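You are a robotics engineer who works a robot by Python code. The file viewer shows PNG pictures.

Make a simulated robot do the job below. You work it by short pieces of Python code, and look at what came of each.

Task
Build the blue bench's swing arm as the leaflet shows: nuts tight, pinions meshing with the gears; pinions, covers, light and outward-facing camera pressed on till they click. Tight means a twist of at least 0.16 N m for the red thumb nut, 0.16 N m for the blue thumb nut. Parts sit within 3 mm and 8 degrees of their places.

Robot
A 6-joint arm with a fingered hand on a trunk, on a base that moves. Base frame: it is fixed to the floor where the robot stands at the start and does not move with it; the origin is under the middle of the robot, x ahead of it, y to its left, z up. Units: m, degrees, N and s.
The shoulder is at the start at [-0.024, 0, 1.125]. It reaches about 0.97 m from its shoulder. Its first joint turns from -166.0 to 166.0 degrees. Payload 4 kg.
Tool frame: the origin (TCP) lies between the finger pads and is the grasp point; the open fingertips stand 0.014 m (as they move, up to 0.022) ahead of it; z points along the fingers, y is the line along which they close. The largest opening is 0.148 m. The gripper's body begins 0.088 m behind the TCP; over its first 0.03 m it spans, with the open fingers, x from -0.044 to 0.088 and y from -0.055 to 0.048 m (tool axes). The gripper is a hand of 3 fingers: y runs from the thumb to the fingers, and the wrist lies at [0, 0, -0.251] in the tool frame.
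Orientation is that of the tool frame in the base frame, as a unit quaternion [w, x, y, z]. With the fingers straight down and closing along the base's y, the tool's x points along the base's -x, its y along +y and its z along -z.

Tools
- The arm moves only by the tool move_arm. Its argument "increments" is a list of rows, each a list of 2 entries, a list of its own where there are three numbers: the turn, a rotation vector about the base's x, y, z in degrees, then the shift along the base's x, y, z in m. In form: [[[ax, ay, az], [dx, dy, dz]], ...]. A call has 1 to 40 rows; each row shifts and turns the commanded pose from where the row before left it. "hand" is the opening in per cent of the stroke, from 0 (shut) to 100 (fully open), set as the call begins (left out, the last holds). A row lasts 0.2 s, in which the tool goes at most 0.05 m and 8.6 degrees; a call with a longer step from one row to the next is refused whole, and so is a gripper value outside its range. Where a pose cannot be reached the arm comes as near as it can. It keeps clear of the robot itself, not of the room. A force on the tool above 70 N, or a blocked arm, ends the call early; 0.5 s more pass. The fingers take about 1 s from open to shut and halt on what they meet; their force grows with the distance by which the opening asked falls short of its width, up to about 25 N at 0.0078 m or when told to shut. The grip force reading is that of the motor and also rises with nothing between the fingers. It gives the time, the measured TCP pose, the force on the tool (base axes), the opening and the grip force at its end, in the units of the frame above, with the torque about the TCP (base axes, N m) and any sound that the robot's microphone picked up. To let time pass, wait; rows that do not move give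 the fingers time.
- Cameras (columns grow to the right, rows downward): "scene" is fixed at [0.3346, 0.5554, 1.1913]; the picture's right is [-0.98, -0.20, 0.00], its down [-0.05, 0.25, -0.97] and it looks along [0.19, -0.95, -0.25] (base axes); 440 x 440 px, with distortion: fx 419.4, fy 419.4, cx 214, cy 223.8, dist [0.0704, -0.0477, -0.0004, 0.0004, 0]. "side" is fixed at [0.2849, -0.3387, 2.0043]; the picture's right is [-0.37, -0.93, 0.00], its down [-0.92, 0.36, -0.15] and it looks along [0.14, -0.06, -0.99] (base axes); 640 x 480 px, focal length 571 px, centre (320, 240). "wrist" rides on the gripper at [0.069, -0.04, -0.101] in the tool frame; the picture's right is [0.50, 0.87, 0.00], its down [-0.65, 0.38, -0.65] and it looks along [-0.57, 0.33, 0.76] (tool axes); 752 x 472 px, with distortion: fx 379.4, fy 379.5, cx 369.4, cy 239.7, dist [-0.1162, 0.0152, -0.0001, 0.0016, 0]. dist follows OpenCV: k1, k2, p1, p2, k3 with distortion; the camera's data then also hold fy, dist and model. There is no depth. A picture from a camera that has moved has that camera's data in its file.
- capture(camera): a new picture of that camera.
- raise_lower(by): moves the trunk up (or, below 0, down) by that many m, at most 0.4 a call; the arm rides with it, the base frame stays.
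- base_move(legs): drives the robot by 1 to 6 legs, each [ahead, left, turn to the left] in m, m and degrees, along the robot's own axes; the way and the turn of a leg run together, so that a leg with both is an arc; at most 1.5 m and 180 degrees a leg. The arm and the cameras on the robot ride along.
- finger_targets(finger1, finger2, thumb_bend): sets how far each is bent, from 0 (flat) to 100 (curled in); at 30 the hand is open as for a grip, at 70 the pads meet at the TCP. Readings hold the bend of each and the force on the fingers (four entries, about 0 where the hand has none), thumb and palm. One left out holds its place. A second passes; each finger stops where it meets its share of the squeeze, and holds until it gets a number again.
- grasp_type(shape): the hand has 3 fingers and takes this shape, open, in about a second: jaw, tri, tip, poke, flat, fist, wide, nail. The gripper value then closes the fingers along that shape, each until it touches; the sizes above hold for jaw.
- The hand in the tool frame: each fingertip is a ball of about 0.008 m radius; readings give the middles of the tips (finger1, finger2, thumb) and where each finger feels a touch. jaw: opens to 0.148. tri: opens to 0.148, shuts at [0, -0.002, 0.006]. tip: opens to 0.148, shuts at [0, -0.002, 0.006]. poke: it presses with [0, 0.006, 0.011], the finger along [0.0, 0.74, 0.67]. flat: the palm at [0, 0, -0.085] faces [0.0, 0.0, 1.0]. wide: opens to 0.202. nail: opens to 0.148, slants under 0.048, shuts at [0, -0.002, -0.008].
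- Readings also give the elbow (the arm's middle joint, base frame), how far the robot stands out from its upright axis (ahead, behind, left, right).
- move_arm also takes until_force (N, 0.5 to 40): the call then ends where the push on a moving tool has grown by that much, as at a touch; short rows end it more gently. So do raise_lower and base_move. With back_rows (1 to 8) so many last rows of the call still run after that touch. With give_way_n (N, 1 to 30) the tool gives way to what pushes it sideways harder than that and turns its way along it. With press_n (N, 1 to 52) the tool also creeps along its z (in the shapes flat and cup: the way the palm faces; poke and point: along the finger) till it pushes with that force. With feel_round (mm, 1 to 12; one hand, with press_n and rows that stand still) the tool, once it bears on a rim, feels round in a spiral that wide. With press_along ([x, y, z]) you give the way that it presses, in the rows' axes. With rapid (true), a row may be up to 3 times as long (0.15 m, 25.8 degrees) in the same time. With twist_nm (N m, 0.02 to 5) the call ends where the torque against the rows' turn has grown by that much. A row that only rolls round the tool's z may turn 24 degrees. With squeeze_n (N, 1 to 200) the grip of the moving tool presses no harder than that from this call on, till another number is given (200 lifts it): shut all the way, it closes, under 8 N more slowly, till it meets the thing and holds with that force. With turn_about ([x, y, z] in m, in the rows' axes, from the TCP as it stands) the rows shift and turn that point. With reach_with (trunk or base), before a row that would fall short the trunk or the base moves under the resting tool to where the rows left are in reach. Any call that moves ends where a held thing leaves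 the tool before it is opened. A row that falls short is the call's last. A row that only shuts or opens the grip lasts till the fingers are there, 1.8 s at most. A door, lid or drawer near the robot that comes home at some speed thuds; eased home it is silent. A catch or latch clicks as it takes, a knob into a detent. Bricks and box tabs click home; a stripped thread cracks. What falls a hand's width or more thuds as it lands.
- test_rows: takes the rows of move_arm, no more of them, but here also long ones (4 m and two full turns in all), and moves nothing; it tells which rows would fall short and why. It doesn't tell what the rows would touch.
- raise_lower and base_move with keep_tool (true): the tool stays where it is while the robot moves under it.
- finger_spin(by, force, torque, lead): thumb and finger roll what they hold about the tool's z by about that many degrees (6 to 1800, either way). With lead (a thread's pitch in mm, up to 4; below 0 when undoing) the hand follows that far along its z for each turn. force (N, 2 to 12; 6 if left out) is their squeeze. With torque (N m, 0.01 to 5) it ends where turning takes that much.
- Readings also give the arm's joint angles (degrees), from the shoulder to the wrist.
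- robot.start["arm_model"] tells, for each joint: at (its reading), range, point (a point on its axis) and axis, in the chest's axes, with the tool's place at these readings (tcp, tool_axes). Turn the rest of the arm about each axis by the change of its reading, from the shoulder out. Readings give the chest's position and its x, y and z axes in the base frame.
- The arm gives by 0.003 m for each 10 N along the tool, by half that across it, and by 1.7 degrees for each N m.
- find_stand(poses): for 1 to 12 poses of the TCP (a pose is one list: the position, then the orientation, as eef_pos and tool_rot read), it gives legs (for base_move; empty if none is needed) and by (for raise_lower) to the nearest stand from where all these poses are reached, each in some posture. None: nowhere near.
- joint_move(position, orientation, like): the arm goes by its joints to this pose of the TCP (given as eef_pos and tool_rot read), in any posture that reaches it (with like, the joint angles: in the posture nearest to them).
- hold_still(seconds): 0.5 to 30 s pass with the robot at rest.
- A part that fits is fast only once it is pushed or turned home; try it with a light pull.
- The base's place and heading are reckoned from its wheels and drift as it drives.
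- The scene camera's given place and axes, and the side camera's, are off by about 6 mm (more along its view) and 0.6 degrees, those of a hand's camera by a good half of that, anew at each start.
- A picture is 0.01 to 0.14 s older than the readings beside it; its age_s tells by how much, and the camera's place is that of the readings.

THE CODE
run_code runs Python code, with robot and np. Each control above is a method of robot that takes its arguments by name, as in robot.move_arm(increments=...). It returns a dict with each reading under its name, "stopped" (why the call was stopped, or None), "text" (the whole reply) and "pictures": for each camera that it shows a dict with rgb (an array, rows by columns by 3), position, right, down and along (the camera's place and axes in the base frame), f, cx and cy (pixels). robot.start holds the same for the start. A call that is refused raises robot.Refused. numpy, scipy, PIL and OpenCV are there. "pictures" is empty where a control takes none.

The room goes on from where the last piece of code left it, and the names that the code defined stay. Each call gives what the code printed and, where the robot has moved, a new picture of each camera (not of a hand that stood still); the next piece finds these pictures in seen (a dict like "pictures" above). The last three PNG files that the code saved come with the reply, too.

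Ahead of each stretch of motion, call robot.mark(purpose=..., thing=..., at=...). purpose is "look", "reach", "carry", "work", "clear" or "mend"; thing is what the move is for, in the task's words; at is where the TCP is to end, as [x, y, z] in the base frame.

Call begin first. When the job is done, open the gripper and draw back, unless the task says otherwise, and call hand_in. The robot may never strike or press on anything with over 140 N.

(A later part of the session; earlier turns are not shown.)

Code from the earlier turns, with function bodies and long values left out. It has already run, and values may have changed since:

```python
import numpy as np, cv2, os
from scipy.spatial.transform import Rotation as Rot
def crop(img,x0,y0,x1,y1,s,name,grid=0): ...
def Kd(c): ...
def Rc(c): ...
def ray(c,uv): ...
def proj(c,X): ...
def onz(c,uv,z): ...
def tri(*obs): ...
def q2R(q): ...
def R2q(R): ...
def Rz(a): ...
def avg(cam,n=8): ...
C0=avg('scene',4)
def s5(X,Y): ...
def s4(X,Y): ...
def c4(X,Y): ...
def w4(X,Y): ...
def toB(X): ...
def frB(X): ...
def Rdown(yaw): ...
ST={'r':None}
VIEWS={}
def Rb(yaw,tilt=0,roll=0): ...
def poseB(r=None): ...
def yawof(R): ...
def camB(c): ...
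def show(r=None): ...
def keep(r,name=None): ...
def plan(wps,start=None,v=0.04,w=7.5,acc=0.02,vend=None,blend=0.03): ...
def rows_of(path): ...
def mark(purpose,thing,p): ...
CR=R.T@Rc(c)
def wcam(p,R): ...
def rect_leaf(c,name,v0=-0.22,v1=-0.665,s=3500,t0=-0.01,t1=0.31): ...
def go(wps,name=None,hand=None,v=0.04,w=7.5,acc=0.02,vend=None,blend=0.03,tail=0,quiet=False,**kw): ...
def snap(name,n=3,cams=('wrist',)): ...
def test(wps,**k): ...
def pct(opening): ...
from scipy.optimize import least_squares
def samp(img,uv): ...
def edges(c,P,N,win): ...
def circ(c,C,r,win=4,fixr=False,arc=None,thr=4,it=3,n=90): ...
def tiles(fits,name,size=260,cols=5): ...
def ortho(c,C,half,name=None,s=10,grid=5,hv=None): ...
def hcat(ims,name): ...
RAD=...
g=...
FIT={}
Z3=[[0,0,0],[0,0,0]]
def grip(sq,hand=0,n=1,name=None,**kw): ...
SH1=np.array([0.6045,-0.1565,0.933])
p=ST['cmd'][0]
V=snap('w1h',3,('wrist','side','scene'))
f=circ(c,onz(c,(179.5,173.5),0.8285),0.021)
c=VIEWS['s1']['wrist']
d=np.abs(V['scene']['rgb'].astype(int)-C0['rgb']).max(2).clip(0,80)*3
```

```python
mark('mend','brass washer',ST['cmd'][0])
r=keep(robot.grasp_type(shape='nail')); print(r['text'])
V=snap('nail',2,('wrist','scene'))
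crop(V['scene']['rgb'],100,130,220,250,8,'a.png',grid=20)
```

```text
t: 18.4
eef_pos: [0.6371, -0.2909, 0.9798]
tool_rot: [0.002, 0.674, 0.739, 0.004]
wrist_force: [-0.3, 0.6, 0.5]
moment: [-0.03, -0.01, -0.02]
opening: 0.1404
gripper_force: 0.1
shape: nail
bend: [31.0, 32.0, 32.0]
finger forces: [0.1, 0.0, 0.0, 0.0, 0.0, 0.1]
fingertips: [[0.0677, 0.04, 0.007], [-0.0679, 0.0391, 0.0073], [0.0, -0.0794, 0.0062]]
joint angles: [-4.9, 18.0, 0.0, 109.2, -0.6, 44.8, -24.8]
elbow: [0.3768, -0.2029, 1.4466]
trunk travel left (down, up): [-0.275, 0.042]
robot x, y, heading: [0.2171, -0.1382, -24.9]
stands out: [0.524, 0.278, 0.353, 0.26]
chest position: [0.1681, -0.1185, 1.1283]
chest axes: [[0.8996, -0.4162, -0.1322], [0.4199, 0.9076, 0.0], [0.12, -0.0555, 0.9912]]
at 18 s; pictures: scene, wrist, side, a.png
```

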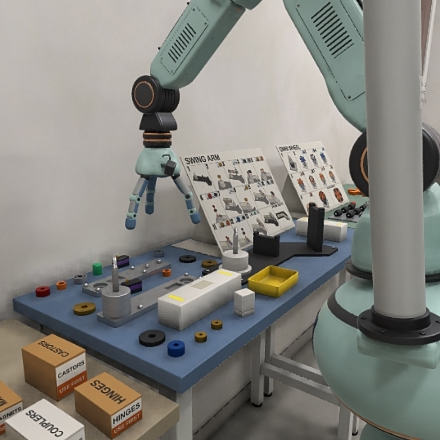

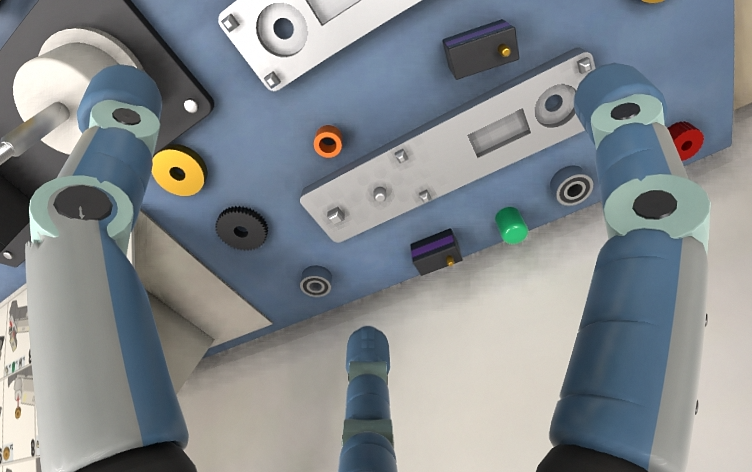

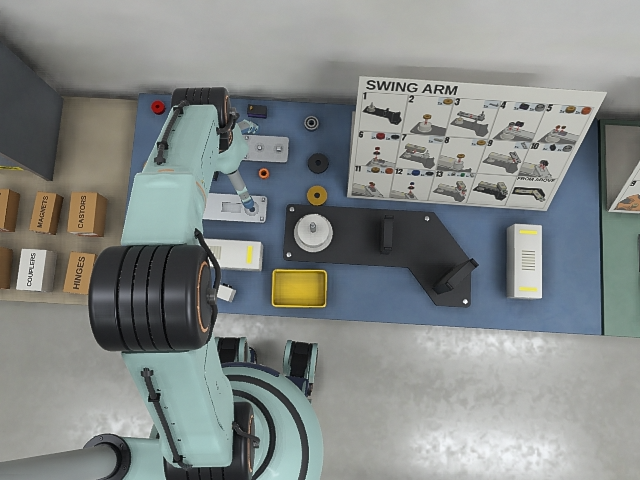

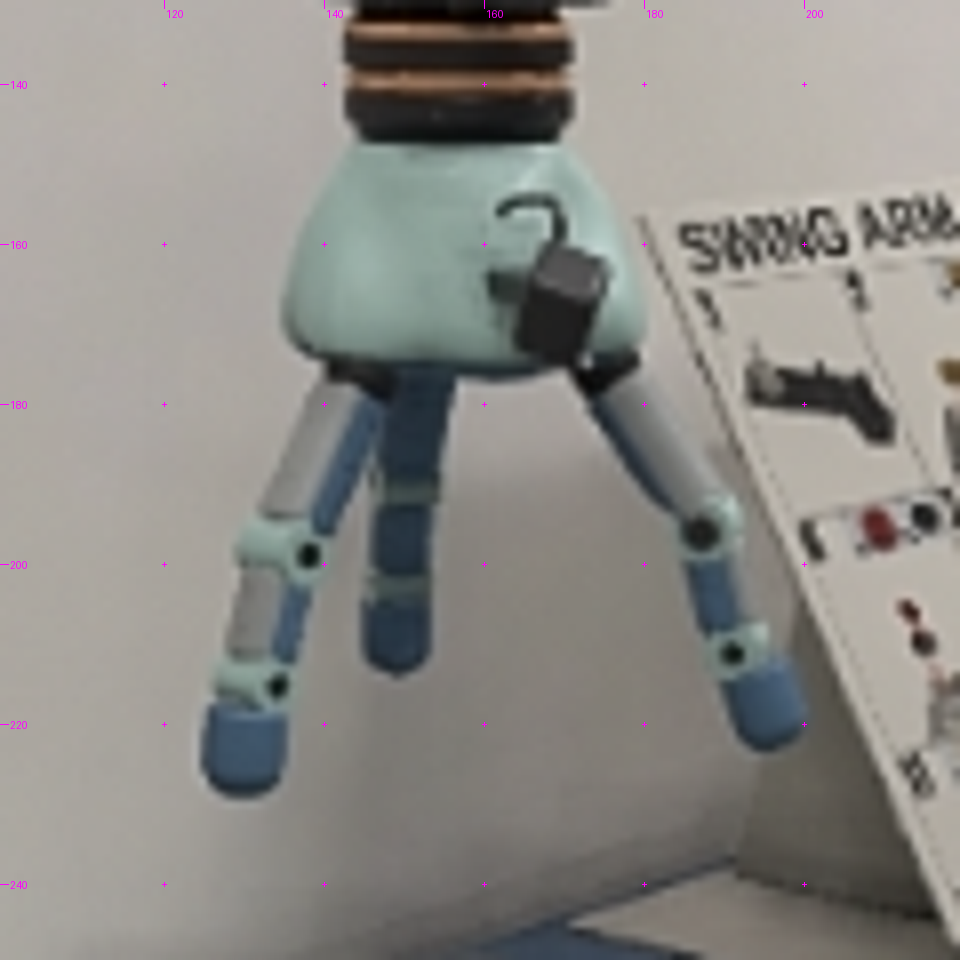

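```python
ZB=0.8205
w2=np.array([0.7223,0.1927,0.8285])
ST['cmd']=(poseB()[0],Rb(-60))
mark('reach','brass washer',[w2[0],w2[1],0.835])
wp=[([0.735,0.17,0.975],Rb(-135)),([w2[0]+0.003,w2[1],0.93],Rb(-139)),([w2[0],w2[1],0.862],Rb(-139))]
test(wp)
r=go(wp,'w2',hand=pct(0.052))
V=snap('w2',3,('wrist','scene'))
c=V['wrist']; f=FIT['w2','wash2']=circ(c,w2,0.021,win=10); print(f['C'],f['r'],f['q'])
crop(V['scene']['rgb'],20,200,140,330,8,'a.png',grid=20)
```

```text
16 every row is in reach
fingertips at the last pose, as now bent (base frame): [[0.815, -0.149, 0.855], [0.68, -0.188, 0.856], [0.714, -0.052, 0.854]]
t 22.1 p [0.723  0.1924 0.8627] yaw -139.2 z [ 0.005 -0.008 -1.   ] F [-0.4  0.6  0.5] M [ 0.04 -0.01  0.  ] open 0.0512 gf 0.1 stop None
   ff [0.0, 0.1, 0.0, 0.1, 0.0, 0.0] tips [[0.0286, 0.0166, -0.0061], [-0.0292, 0.0168, -0.0055], [0.0002, -0.0338, -0.0058]] q [-25.2, 38.8, 0.0, 95.7, -6.1, 38.7, 79.1]
   > joints allow a turn about the tool's z of: [90.0, -250.0]
   read-cmd mm [ 0.7 -0.3  0.7]
[0.7221 0.1947 0.8285] 0.02078177696338913 1.0
at 22 s; pictures: scene, wrist, side, a.png
```

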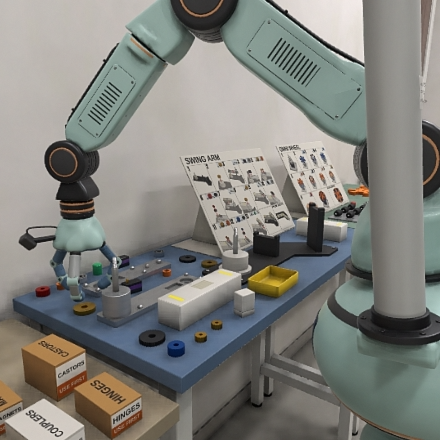

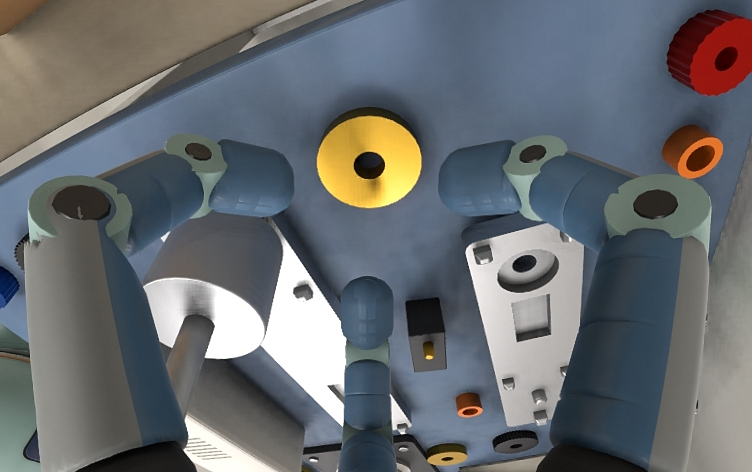

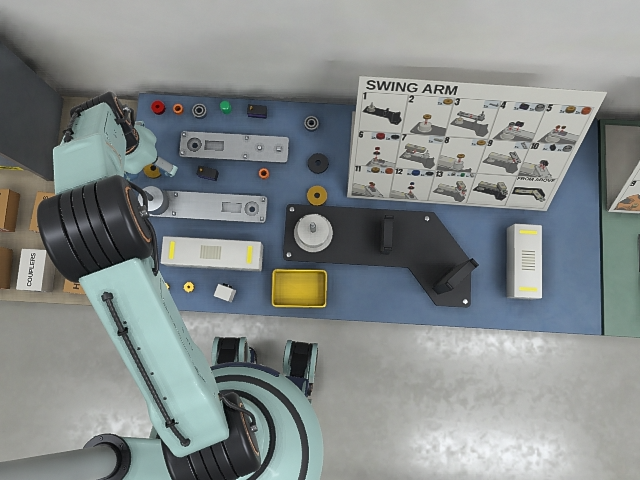

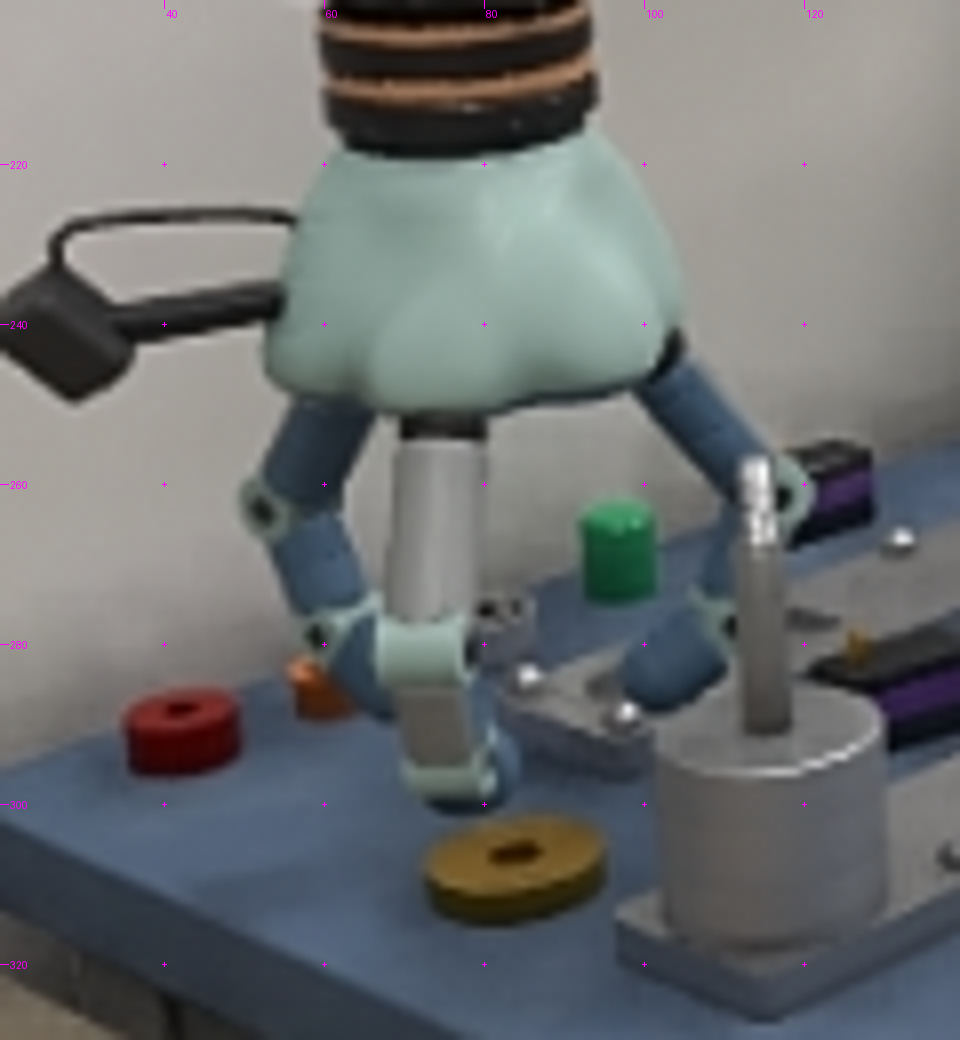

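```python
rel=[]
for n,V in VIEWS.items():
    if 'wrist' in V and 'p' in V:
        c=V['wrist']; t=V['R'].T@(c['position']-V['p']); M=V['R'].T@Rc(c); rel.append((t,M))
        print(n,c['position'],V['p'],t*1000,np.degrees(Rot.from_matrix(M@CR.T).as_rotvec()).round(2), V.get('q'))
CT=np.mean([t for t,M in rel],0); CR=Rot.from_matrix([M for t,M in rel]).mean().as_matrix(); print(CT,CR)
def toolfromcam(c):
    R=Rc(c)@CR.T; return c['position']-R@CT,R
for n,V in VIEWS.items():
    if 'wrist' in V and 'cmd' in V:
        p,R=toolfromcam(V['wrist']); print(n,(p-V['cmd'][0])*1000,np.degrees(Rot.from_matrix(R@V['cmd'][1].T).as_rotvec()).round(2),'| read',(V['p']-V['cmd'][0])*1000,np.degrees(Rot.from_matrix(V['R']@V['cmd'][1].T).as_rotvec()).round(2))
```

```text
b0 [ 0.3967 -0.4435  1.2344] [ 0.4654 -0.4023  1.1346] [ 69.0057 -41.1244 -99.6478] [0. 0. 0.] None
l1 [ 0.5424 -0.531   1.0861] [ 0.6456 -0.5321  1.0094] [  69.6315  -38.9283 -100.9229] [0.16 0.22 0.07] None
s1 [ 0.5399 -0.1107  1.0996] [ 0.6091 -0.1516  1.0005] [ 69.6943 -39.6291 -99.2925] [ 0.15  0.16 -0.06] [18.0, 7.2, 0.0, 122.7, 3.3, 42.9, -50.1]
w1 [0.7249 0.2298 0.9848] [0.7941 0.1908 0.8853] [ 68.1828 -40.3797 -99.6879] [0.06 0.22 0.04] [-22.0, 44.3, 0.0, 78.8, -3.8, 49.9, -5.6]
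w1d [0.7246 0.2284 0.9345] [0.795  0.1895 0.8354] [ 68.8697 -41.5357 -99.1   ] [-0.01  0.06  0.07] [-21.7, 49.1, 0.0, 78.6, -4.0, 45.3, -5.6]
w1g [0.7248 0.2286 0.9342] [0.795  0.1897 0.835 ] [ 68.5714 -41.349  -99.3889] [0.02 0.2  0.08] [-21.7, 49.1, 0.0, 78.5, -4.0, 45.3, -5.5]
w1h [0.6313 0.0423 1.0794] [0.7023 0.0075 0.9794] [  65.8015  -43.5993 -100.108 ] [-0.2   0.05 -0.04] [-4.9, 18.0, 0.0, 109.2, -0.6, 44.9, -24.7]
nail [0.6318 0.0433 1.0792] [0.7004 0.0048 0.9798] [ 67.9868 -38.9927 -99.5739] [0.09 0.09 0.08] [-4.9, 18.0, 0.0, 109.2, -0.6, 44.8, -24.8]
w2 [0.7466 0.2673 0.9605] [0.723  0.1924 0.8627] [ 66.6783 -40.2272 -98.2956] [-0.01  0.03  0.09] [-25.2, 38.8, 0.0, 95.7, -6.1, 38.7, 79.1]
[ 0.0683 -0.0406 -0.0996] [[ 0.4998 -0.6554 -0.5662]
 [ 0.8661  0.3781  0.3268]
 [-0.0001 -0.6538  0.7567]]
l1 [-0.2428 -0.0946  0.3632] [ 0.1   0.08 -0.14] | read [ 0.6241 -2.1042 -0.6   ] [ 0.15 -0.08 -0.09]
s1 [-0.8709  0.1883  0.0959] [-0.17  0.05 -0.02] | read [-0.8898 -1.6306  0.5   ] [-0.14 -0.07 -0.12]
w1 [0.3725 1.0776 0.2827] [-0.07  0.01  0.04] | read [0.2457 0.8968 0.3   ] [-0.14 -0.07  0.04]
w1d [-0.9989 -0.0152 -0.3701] [-0.03 -0.06  0.01] | read [0. 0. 0.] [0.   0.   0.04]
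w1g [-0.806   0.1287 -0.6673] [-0.06 -0.04  0.  ] | read [ 0.0485  0.1328 -0.4   ] [-0.14 -0.07  0.04]
w1h [-0.8795 -3.4354  0.7791] [ 0.24 -0.41  0.11] | read [0. 0. 0.] [ 0.18 -0.18  0.04]
nail [-0.4961 -2.2282  0.4078] [ 0.32 -0.31  0.16] | read [-1.9551 -2.6735  0.4   ] [ 0.37 -0.36  0.2 ]
w2 [-0.4004 -1.7481 -0.4231] [-0.57 -0.28 -0.25] | read [ 0.6594 -0.2561  0.7   ] [-0.48 -0.31 -0.19]
at 22 s; pictures: none, as the robot has not moved
```

```python
PT=dict(wash1=[0.7938,0.1901,0.8285],wash2=[0.7222,0.1935,0.8285],washD=[0.687,-0.1597,0.8285],red=[0.8575,0.1974,0.8335],sp1=[0.857,0.1538,0.832],sp2=[0.7245,-0.0432,0.832],hub1=[0.6041,-0.1563,0.8695],brg1=[0.856,0.1075,0.8325],brg2=[0.841,-0.1353,0.8325])
RAD.update(washD=0.021,red=0.0137,hub1=0.0316,brg1=0.0142,brg2=0.0142)
todo={'b0':['wash1','wash2','red','hub1'],'s1':['sp2','hub1','brg2'],'w1':['wash1','wash2','red','sp1','brg1'],'w1d':['wash1','wash2','red','brg1'],'w1h':['washD','sp2','sp1','red','hub1','brg1','brg2'],'nail':['sp2','brg2','washD'],'w2':['wash2','sp1','sp2','washD','red']}
FIT={}
for vn,ks in todo.items():
    c=VIEWS[vn]['wrist']
    for k in ks:
        C=np.array(PT[k]); dist=np.linalg.norm(C-c['position'])
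        if (vn,k) in g: C=onz(c,g[vn,k],C[2])
        f=circ(c,C,RAD[k],win=max(2,0.0018/dist*379)); FIT[vn,k]=f
        if f: print(vn,k,f['C'],'%.2f %.2f %.2f'%(f['r']*1000,f['q'],f['rms']))
tiles([(a+b,f) for (a,b),f in FIT.items()],'a.png',size=230,cols=6)
```

```text
b0 wash1 [0.7942 0.186  0.8285] 20.53 1.00 0.15
b0 wash2 [0.7234 0.1882 0.8285] 20.65 0.77 0.20
b0 red [0.8587 0.1933 0.8335] 13.63 0.87 0.20
b0 hub1 [ 0.6012 -0.1638  0.8695] 33.89 0.34 0.26
s1 sp2 [ 0.724  -0.0435  0.832 ] 10.00 1.00 0.10
s1 hub1 [ 0.6039 -0.1561  0.8695] 31.40 0.90 0.18
s1 brg2 [ 0.8386 -0.135   0.8325] 12.07 0.57 0.32
w1 wash1 [0.7934 0.1903 0.8285] 20.94 1.00 0.13
w1 wash2 [0.7223 0.1929 0.8285] 20.96 0.46 0.11
w1 red [0.8571 0.1977 0.8335] 13.61 0.96 0.29
w1 sp1 [0.8563 0.1544 0.832 ] 9.98 0.77 0.15
w1 brg1 [0.8544 0.1072 0.8325] 13.65 0.53 0.31
w1d wash1 [0.7929 0.1896 0.8285] 20.85 1.00 0.14
w1d wash2 [0.7222 0.1922 0.8285] 20.86 0.56 0.12
w1d red [0.8563 0.1969 0.8335] 13.57 0.83 0.28
w1d brg1 [0.8555 0.1071 0.8325] 13.76 0.51 0.27
w1h washD [ 0.687  -0.1597  0.8285] 21.06 0.98 0.13
w1h sp2 [ 0.7267 -0.0436  0.832 ] 10.02 0.99 0.12
w1h sp1 [0.8567 0.1524 0.832 ] 10.00 1.00 0.09
w1h red [0.8573 0.1958 0.8335] 13.58 0.97 0.18
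w1h hub1 [ 0.606  -0.1568  0.8695] 31.51 0.83 0.23
w1h brg1 [0.8556 0.1075 0.8325] 13.66 0.68 0.28
w1h brg2 [ 0.8418 -0.1362  0.8325] 12.13 0.58 0.27
nail sp2 [ 0.7258 -0.0432  0.832 ] 10.01 1.00 0.10
nail brg2 [ 0.8424 -0.1356  0.8325] 13.61 0.69 0.25
nail washD [ 0.6862 -0.159   0.8285] 21.04 0.94 0.14
w2 wash2 [0.7221 0.1947 0.8285] 20.78 1.00 0.14
w2 sp1 [0.8562 0.1547 0.832 ] 8.73 0.29 0.33
w2 sp2 [ 0.7242 -0.0393  0.832 ] 8.19 0.47 0.26
w2 washD [ 0.6854 -0.154   0.8285] 20.98 0.93 0.23
w2 red [0.8555 0.1995 0.8335] 13.50 0.66 0.32
at 22 s; pictures: a.png
```

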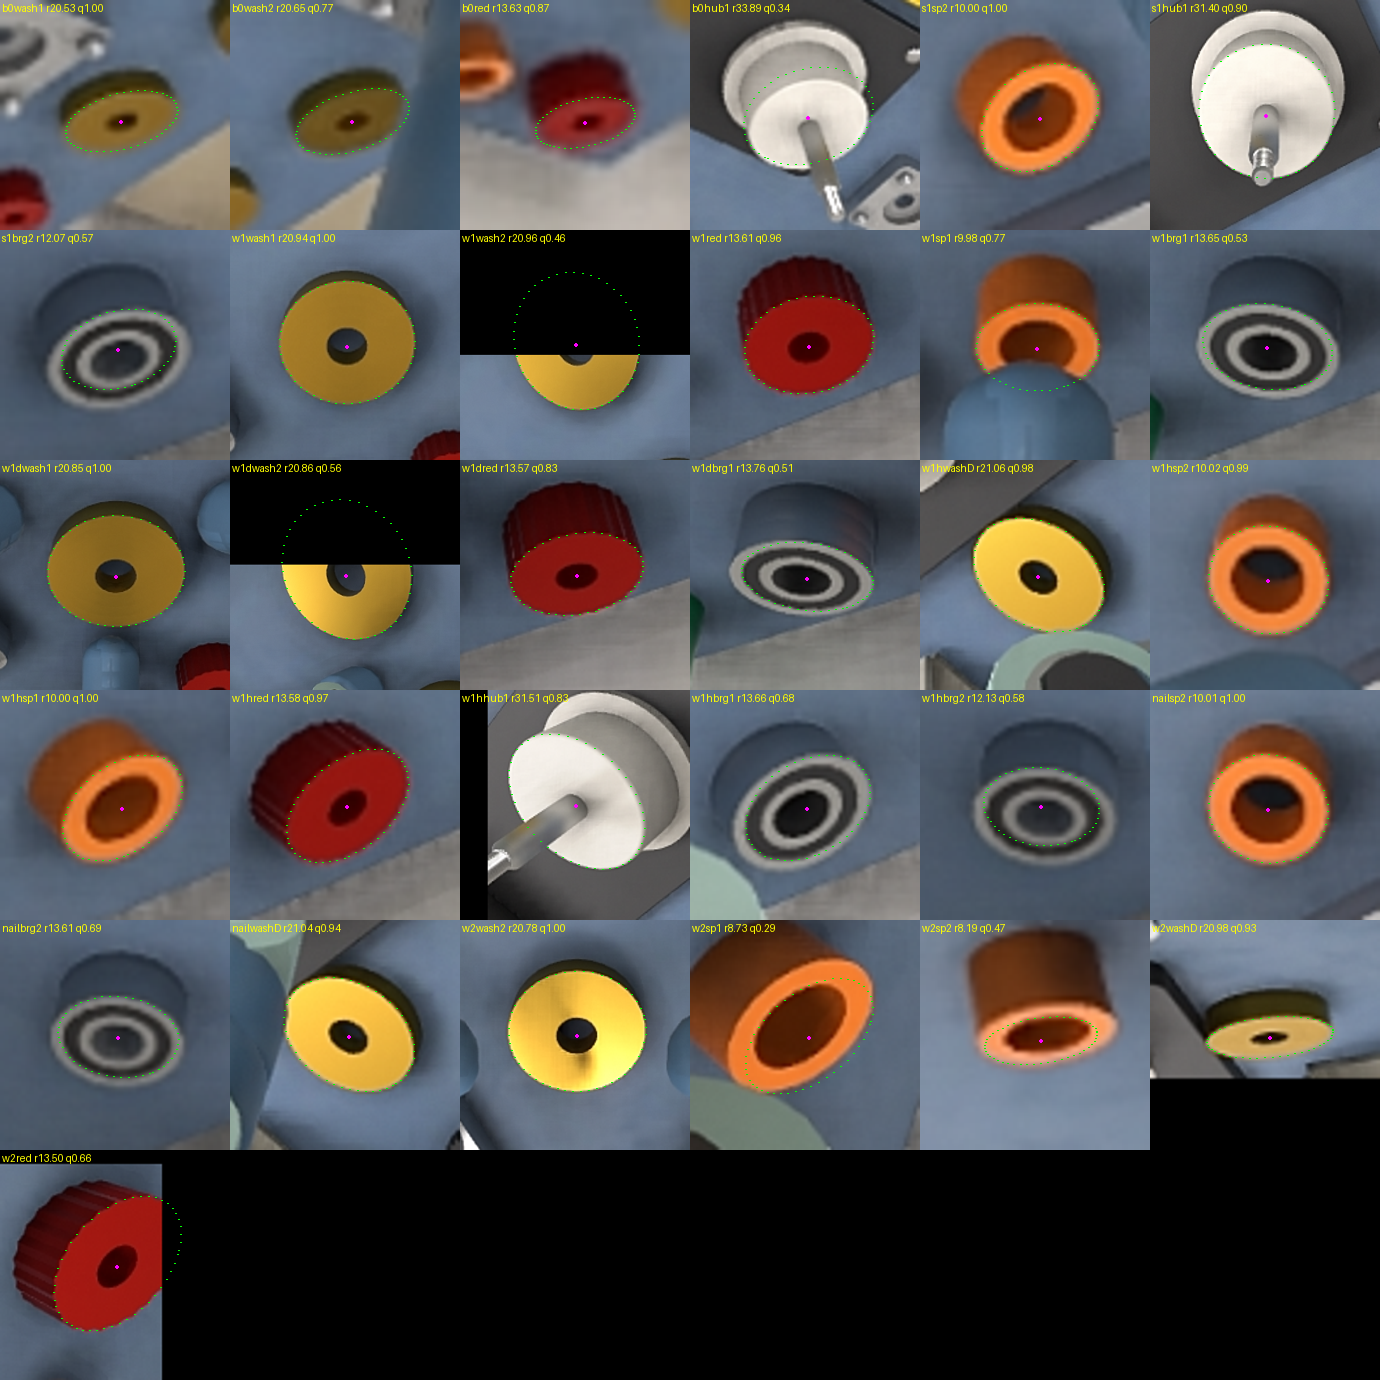

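```python
lib5=r'''
HE=np.zeros(6)
def corr(c,he=None,d=None):
    "camera with the mount correction (camera axes: shift m, turn rad) and a per-view shift/turn in bench axes"
    he=HE if he is None else he
    R=Rc(c); p=c['position']+R@he[:3]; R=R@Rot.from_rotvec(he[3:]).as_matrix()
    if d is not None: p=p+d[:3]; R=Rot.from_rotvec(d[3:]).as_matrix()@R
    o=dict(c); o['position']=p; o['right'],o['down'],o['along']=R.T; return o
OBS={}
def addobs(vn,k,f=None,uv=None,s=None):
    if f is not None: OBS[vn,k]=dict(uv=f['uv'],k=f['r']/(f['cam']['position'][2]-f['C'][2]),s=s or 0.3)
    else: OBS[vn,k]=dict(uv=np.array(uv,float),k=None,s=s or 0.6)
def BA(sv=0.0005,sr=0.05,prior={},verbose=True,extra=None):
    global HE,DV
    vs=sorted({a for a,b in OBS}); ks=sorted({b for a,b in OBS})
    x0=np.r_[HE,np.zeros(6*len(vs)),np.concatenate([list(PT[k])+[RAD.get(k,0.01)] for k in ks])]
    def un(x): return x[:6],dict(zip(vs,x[6:6+6*len(vs)].reshape(-1,6))),dict(zip(ks,x[6+6*len(vs):].reshape(-1,4)))
    byv={v:[(k,o) for (a,k),o in OBS.items() if a==v] for v in vs}
    def f(x,det=False):
        he,dv,pt=un(x); res=[he[:3]/0.003,he[3:]/np.radians(0.35)]; D={}
        for v in vs:
            c=corr(VIEWS[v]['wrist'],he,dv[v]); res+=[dv[v][:3]/sv,dv[v][3:]/np.radians(sr)]
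            uv=proj(c,np.array([pt[k][:3] for k,o in byv[v]]))
            for (k,o),u in zip(byv[v],uv):
                e=u-o['uv']; res.append(e/o['s']); er=0
                if o['k']:
                    dist=np.linalg.norm(pt[k][:3]-c['position'])
                    er=(o['k']*(c['position'][2]-pt[k][2])-pt[k][3])/dist*379; res.append([er/0.25])
                D[v,k]=(e,er)
        for k in ks: res.append((pt[k]-np.r_[PT[k],RAD.get(k,0.01)])/0.05)
        if extra: res+=extra(he,dv,pt)
        return D if det else np.concatenate(res)
    s=least_squares(f,x0,x_scale=1e-3,loss='soft_l1',f_scale=1.5)
    HE,DV,pt=un(s.x); cov=np.sqrt(np.diag(np.linalg.inv(s.jac.T@s.jac))); sh,_,sp=un(cov)
    print('HE mm',HE[:3]*1000,'+-',sh[:3]*1000,'deg',np.degrees(HE[3:]),'+-',np.degrees(sh[3:]),'cost',s.cost)
    for k in ks:
        PT[k]=pt[k][:3]; RAD[k]=pt[k][3]
        if verbose: print(k,pt[k],(sp[k]*1000).round(2))
    if verbose:
        for v in vs: print(v,(DV[v][:3]*1000).round(2),np.degrees(DV[v][3:]).round(2))
    for kk,(e,er) in f(s.x,True).items():
        if np.abs(e).max()>0.7 or abs(er)>0.4: print('  res',kk,e.round(2),round(er,2))
'''
open('lib5.py','w').write(lib5); exec(lib5)
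c=VIEWS['b0']['wrist']; FIT['b0','hub1']=circ(c,[0.6055,-0.1595,0.8695],0.0316,win=2)
c=VIEWS['w2']['wrist']; FIT['w2','sp1']=circ(c,onz(c,(700,157),0.832),0.01,win=3); print(FIT['w2','sp1']['q'],FIT['w2','sp1']['r'])
for (vn,k),f in FIT.items():
    if not k.startswith('brg') and (vn,k) not in [('w2','sp2')]: addobs(vn,k,f,s=0.3 if f['q']>0.8 else 0.5)
BA()
print('tool-frame shift',CR@HE[:3]*1000, np.degrees(CR@HE[3:]))
```

```text
1.0 0.009841679188896765
HE mm [0.6751 0.1357 0.0105] +- [0.6138 1.9841 2.272 ] deg [0.0331 0.1882 0.1485] +- [0.0889 0.0892 0.1064] cost 6.758477266440888
hub1 [ 0.6057 -0.1557  0.8675  0.0317] [0.56 0.7  3.04 0.14]
red [0.8582 0.1982 0.833  0.0136] [0.65 0.54 3.04 0.1 ]
sp1 [0.8576 0.1547 0.8311 0.01  ] [0.58 0.57 3.03 0.1 ]
sp2 [ 0.7267 -0.0419  0.8308  0.0101] [0.67 0.67 3.13 0.12]
wash1 [0.7943 0.1909 0.828  0.021 ] [0.59 0.55 3.08 0.15]
wash2 [0.7231 0.1935 0.8278 0.021 ] [0.55 0.57 3.09 0.15]
washD [ 0.6866 -0.1568  0.8286  0.021 ] [0.57 1.19 3.16 0.17]
b0 [0.05 0.09 0.06] [0.   0.   0.03]
nail [-0.22  0.04 -0.09] [ 0.    0.01 -0.01]
s1 [ 0.3  -0.45  0.22] [-0.02 -0.02 -0.01]
w1 [ 0.05 -0.46 -0.22] [-0.01 -0.   -0.01]
w1d [0.32 0.51 0.05] [ 0.01 -0.01  0.01]
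w1h [-0.79  0.26 -0.54] [ 0.02  0.03 -0.03]
w2 [ 0.08 -0.02  0.5 ] [-0.01 -0.    0.02]
tool-frame shift [ 0.2425  0.6395 -0.0808] [-0.1909  0.1484 -0.0106]
at 22 s; pictures: none, as the robot has not moved
```

```python
CT=np.array([0.0687,-0.0402,-0.0997])
def cur(name=None):
    c=camB(robot.capture(camera='wrist')['pictures']['wrist']) if name is None else VIEWS[name]['wrist']
    return toolfromcam(c)
def sync(name=None):
    ST['cmd']=cur(name); return ST['cmd']
def stat(name=None):
    p,R=cur(name); print('   cam-pose',p,'yaw %.2f'%yawof(R),'z',R[:,2].round(4))
sync(); stat()
w2=PT['wash2']
mark('reach','brass washer',[w2[0],w2[1],0.825])
r=go([([w2[0],w2[1],0.830],Rb(-139))])
r=keep(robot.move_arm(increments=[Z3]*5,press_n=3)); show(); stat()
V=snap('w2d',3,('wrist','scene'))
crop(V['wrist']['rgb'],180,100,560,380,3,'a.png',grid=20)
crop(V['scene']['rgb'],40,250,130,330,9,'b.png',grid=20)
```

```text
cam-pose [0.7213 0.191  0.8614] yaw -139.25 z [ 0.0048 -0.0099 -0.9999]
t 23.0 p [0.7246 0.1946 0.8311] yaw -138.6 z [ 0.003 -0.001 -1.   ] F [-0.8  0.8 -0.1] M [ 0.01 -0.02 -0.01] open 0.0512 gf 0.0 stop None
   ff [0.1, 0.0, 0.0, 0.0, 0.0, 0.1] tips [[0.0286, 0.0166, -0.0061], [-0.0292, 0.0168, -0.0055], [0.0002, -0.0338, -0.0058]] q [-24.9, 42.6, 0.0, 94.7, -5.5, 35.7, 78.0]
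   > joints allow a turn about the tool's z of: [90.0, -250.0]
   read-cmd mm [1.5 1.2 1.1]
t 24.3 p [0.7234 0.1948 0.8267] yaw -138.6 z [ 0.003 -0.001 -1.   ] F [ 0.  -0.1 -0.4] M [-0.02  0.01  0.04] open 0.0512 gf 0.1 stop None
   ff [0.0, 0.1, 0.0, 0.1, 0.0, 0.0] tips [[0.0286, 0.0166, -0.0061], [-0.0292, 0.0168, -0.0055], [0.0002, -0.0338, -0.0058]] q [-24.9, 43.1, 0.0, 94.6, -5.6, 35.2, 78.0]
   > mean force: [0.09, 0.19, 0.41]
   > joints allow a turn about the tool's z of: [90.0, -250.0]
   cam-pose [0.7253 0.194  0.8255] yaw -138.68 z [ 0.0043  0.0008 -1.    ]
at 24 s; pictures: scene, wrist, side, a.png, b.png
```

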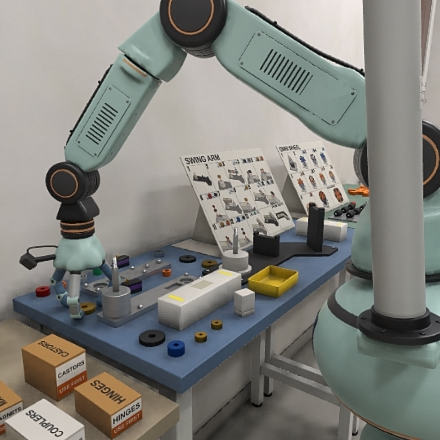

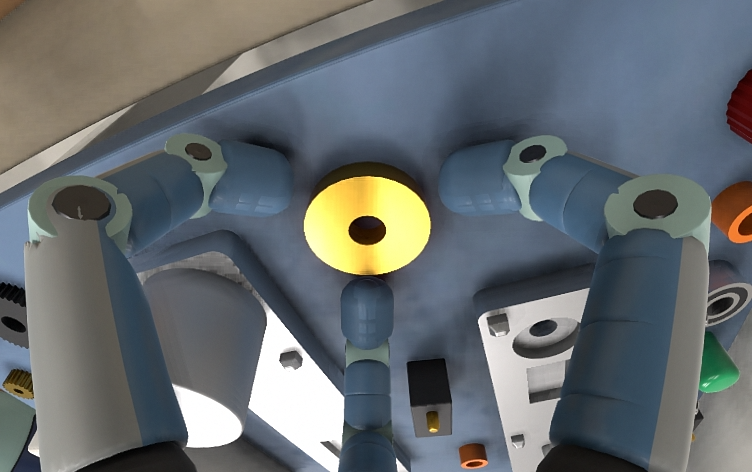

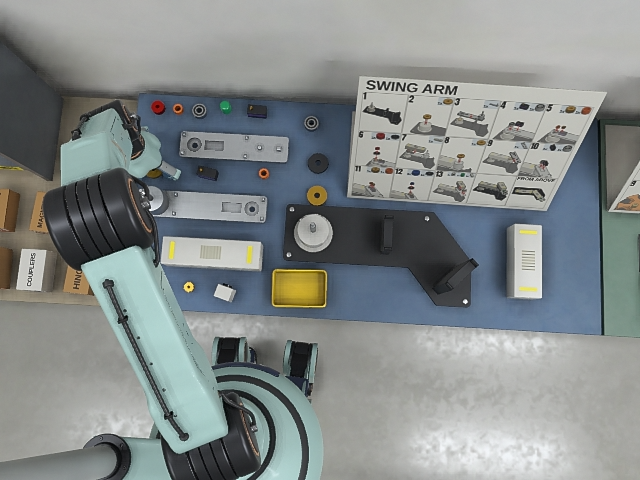

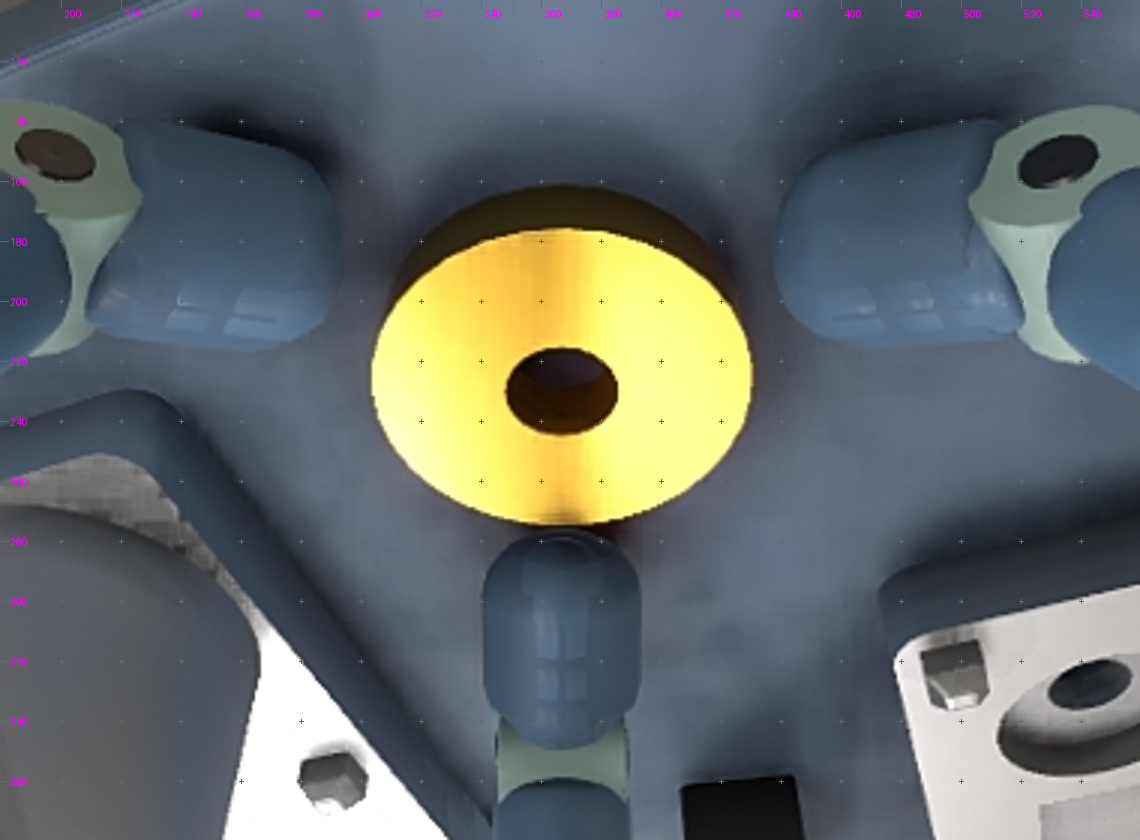

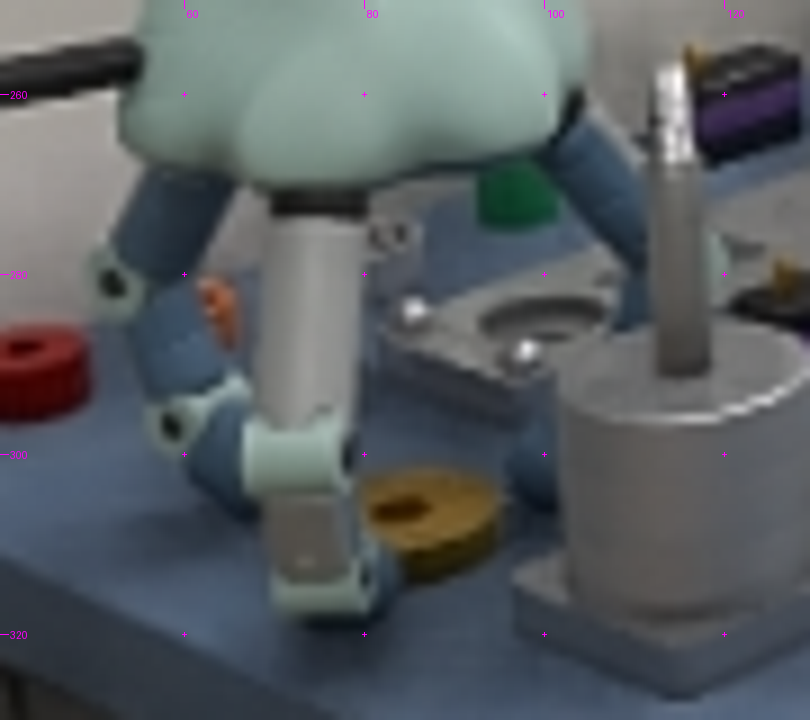

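```python
r=keep(robot.move_arm(increments=[Z3]*6,press_n=3)); show(); stat()
```

```text
t 26.0 p [0.7242 0.1946 0.8223] yaw -138.6 z [ 0.006 -0.001 -1.   ] F [0.6 0.5 2.3] M [-0.05  0.01  0.01] open 0.0513 gf 0.0 stop None
   ff [0.4, 1.8, 0.1, 0.0, 0.3, 0.1] tips [[0.0286, 0.0166, -0.0061], [-0.0292, 0.0168, -0.0055], [0.0002, -0.0338, -0.0058]] q [-24.9, 43.6, 0.0, 94.6, -5.8, 34.8, 78.2]
   > mean force: [-0.12, -0.03, 1.35]
   > touch: [[0.0257, 0.0154, 0.0044], [-0.0272, 0.0142, 0.0025], -]
   > joints allow a turn about the tool's z of: [90.0, -250.0]
   cam-pose [0.7257 0.1936 0.8225] yaw -138.71 z [ 0.0074  0.0006 -1.    ]
at 26 s; pictures: scene, wrist, side
```

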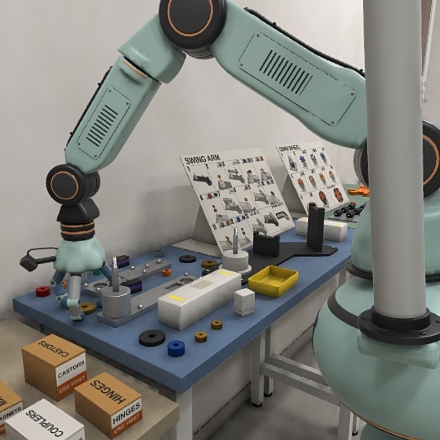

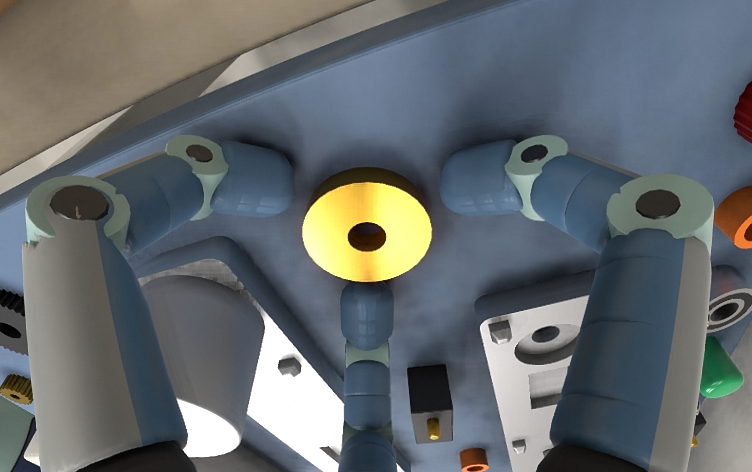

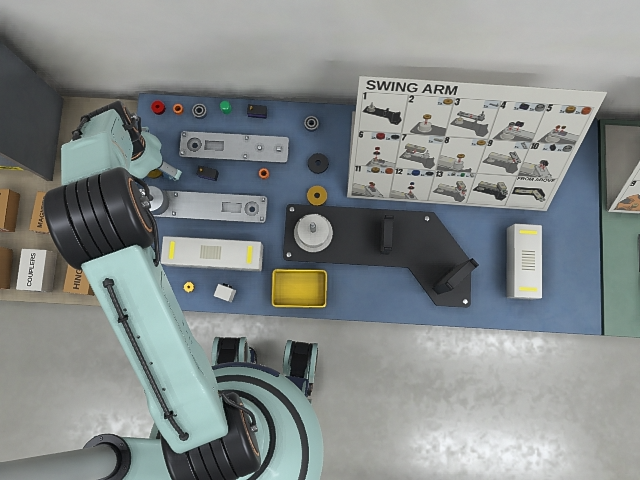

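```python
r=grip(5,n=1,press_n=3,name='w2g'); stat()
crop(VIEWS['w2g']['wrist']['rgb'],220,120,520,360,4,'a.png',grid=20)
```

```text
t 26.7 p [0.7237 0.1943 0.8221] yaw -138.6 z [ 0.004  0.001 -1.   ] F [-0.6  1.   0.5] M [-0.01 -0.    0.03] open 0.038 gf 0.9 stop None
   ff [0.6, 0.6, 0.0, 0.1, 0.0, 0.0] tips [[0.0229, 0.0133, -0.008], [-0.0237, 0.0144, -0.0079], [-0.0002, -0.0297, -0.007]] q [-24.8, 43.7, 0.0, 94.6, -5.6, 34.7, 78.1]
   > touch: [[0.0179, 0.009, -0.0067], [-0.0181, 0.0091, -0.0071], -]
   > joints allow a turn about the tool's z of: [90.0, -250.0]
   cam-pose [0.7255 0.1941 0.8215] yaw -138.64 z [ 0.0048  0.0022 -1.    ]
at 27 s; pictures: scene, wrist, side, a.png
```

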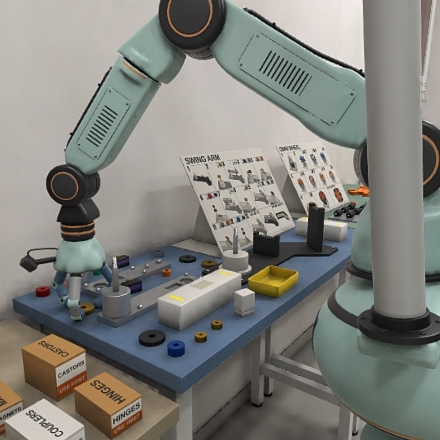

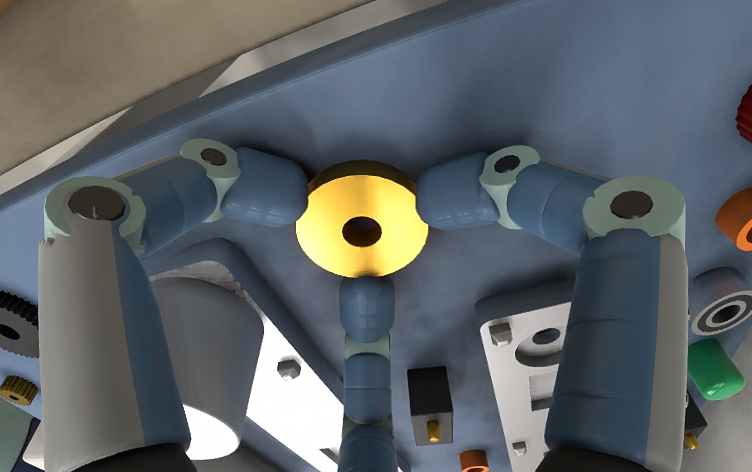

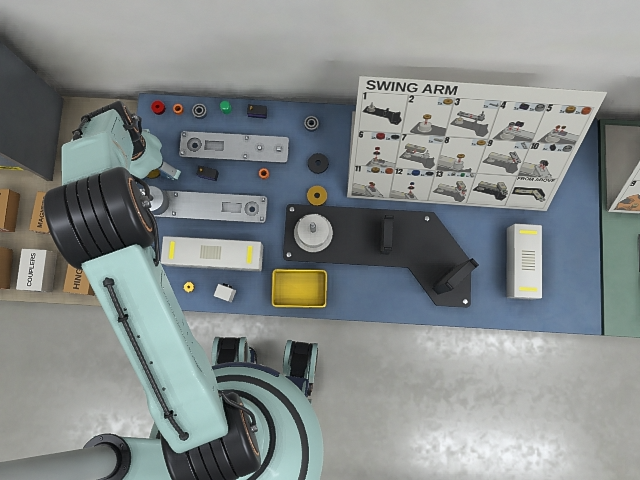

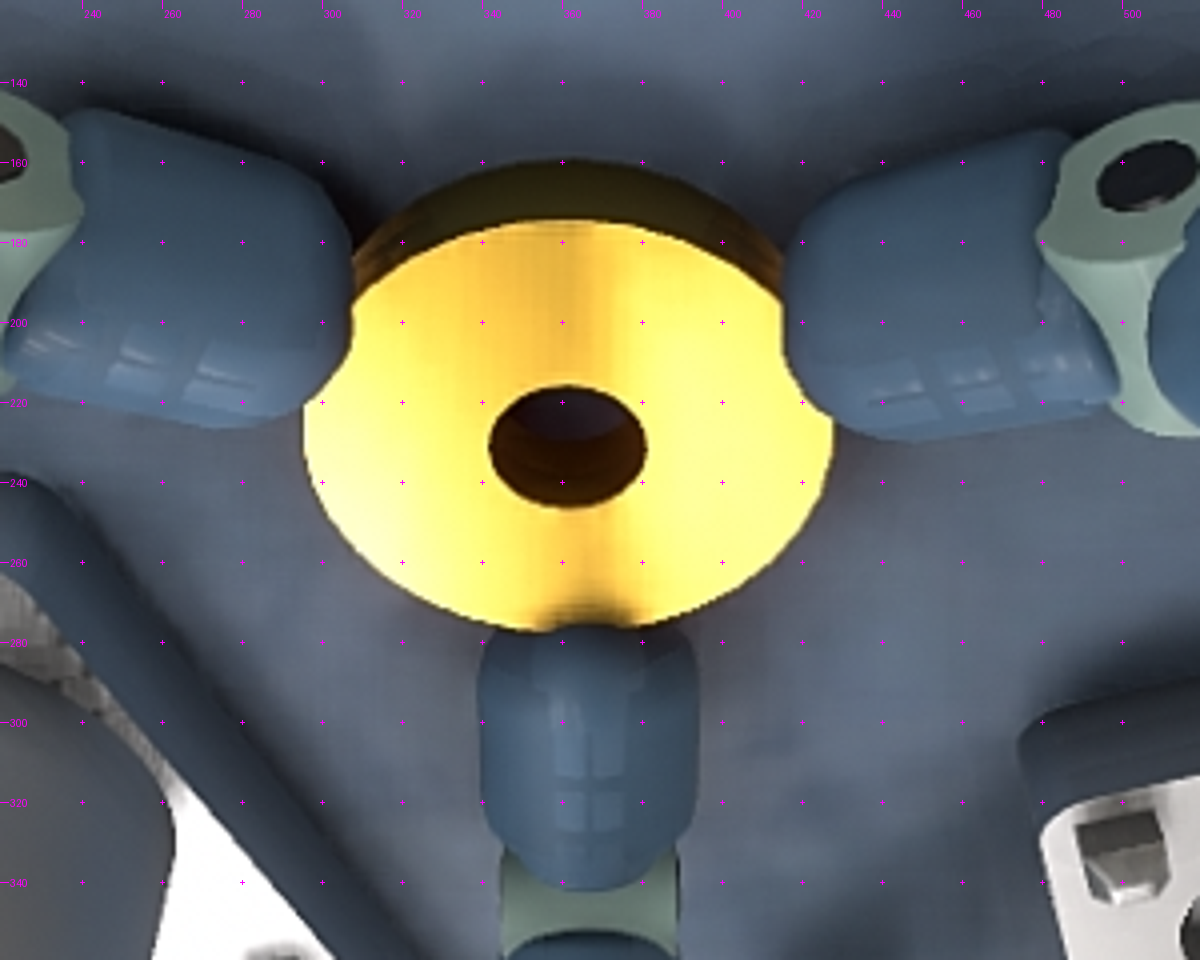

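```python
r=keep(robot.move_arm(increments=[Z3]*8,press_n=8)); show(); stat()
snap('w2g'); crop(VIEWS['w2g']['wrist']['rgb'],220,120,520,360,4,'a.png',grid=20)
```

```text
t 28.6 p [0.7253 0.195  0.8195] yaw -138.6 z [ 0.008  0.003 -1.   ] F [-1.  -0.8  8. ] M [0.01 0.03 0.02] open 0.0374 gf 5.3 stop None
   ff [4.5, 5.3, 0.1, 0.0, 7.0, 0.0] tips [[0.0214, 0.0128, -0.0092], [-0.0221, 0.0131, -0.0093], [-0.0003, -0.0271, -0.0098]] q [-24.8, 44.0, 0.0, 94.5, -5.6, 34.4, 78.0]
   > mean force: [-0.84, 0.03, 6.14]
   > touch: [[0.017, 0.0093, -0.0085], [-0.0182, 0.0094, -0.0086], [0.001, -0.0204, -0.0081]]
   > joints allow a turn about the tool's z of: [90.0, -250.0]
   cam-pose [0.7257 0.1947 0.8176] yaw -138.66 z [ 0.0052  0.0039 -1.    ]
at 29 s; pictures: scene, wrist, side, a.png
```

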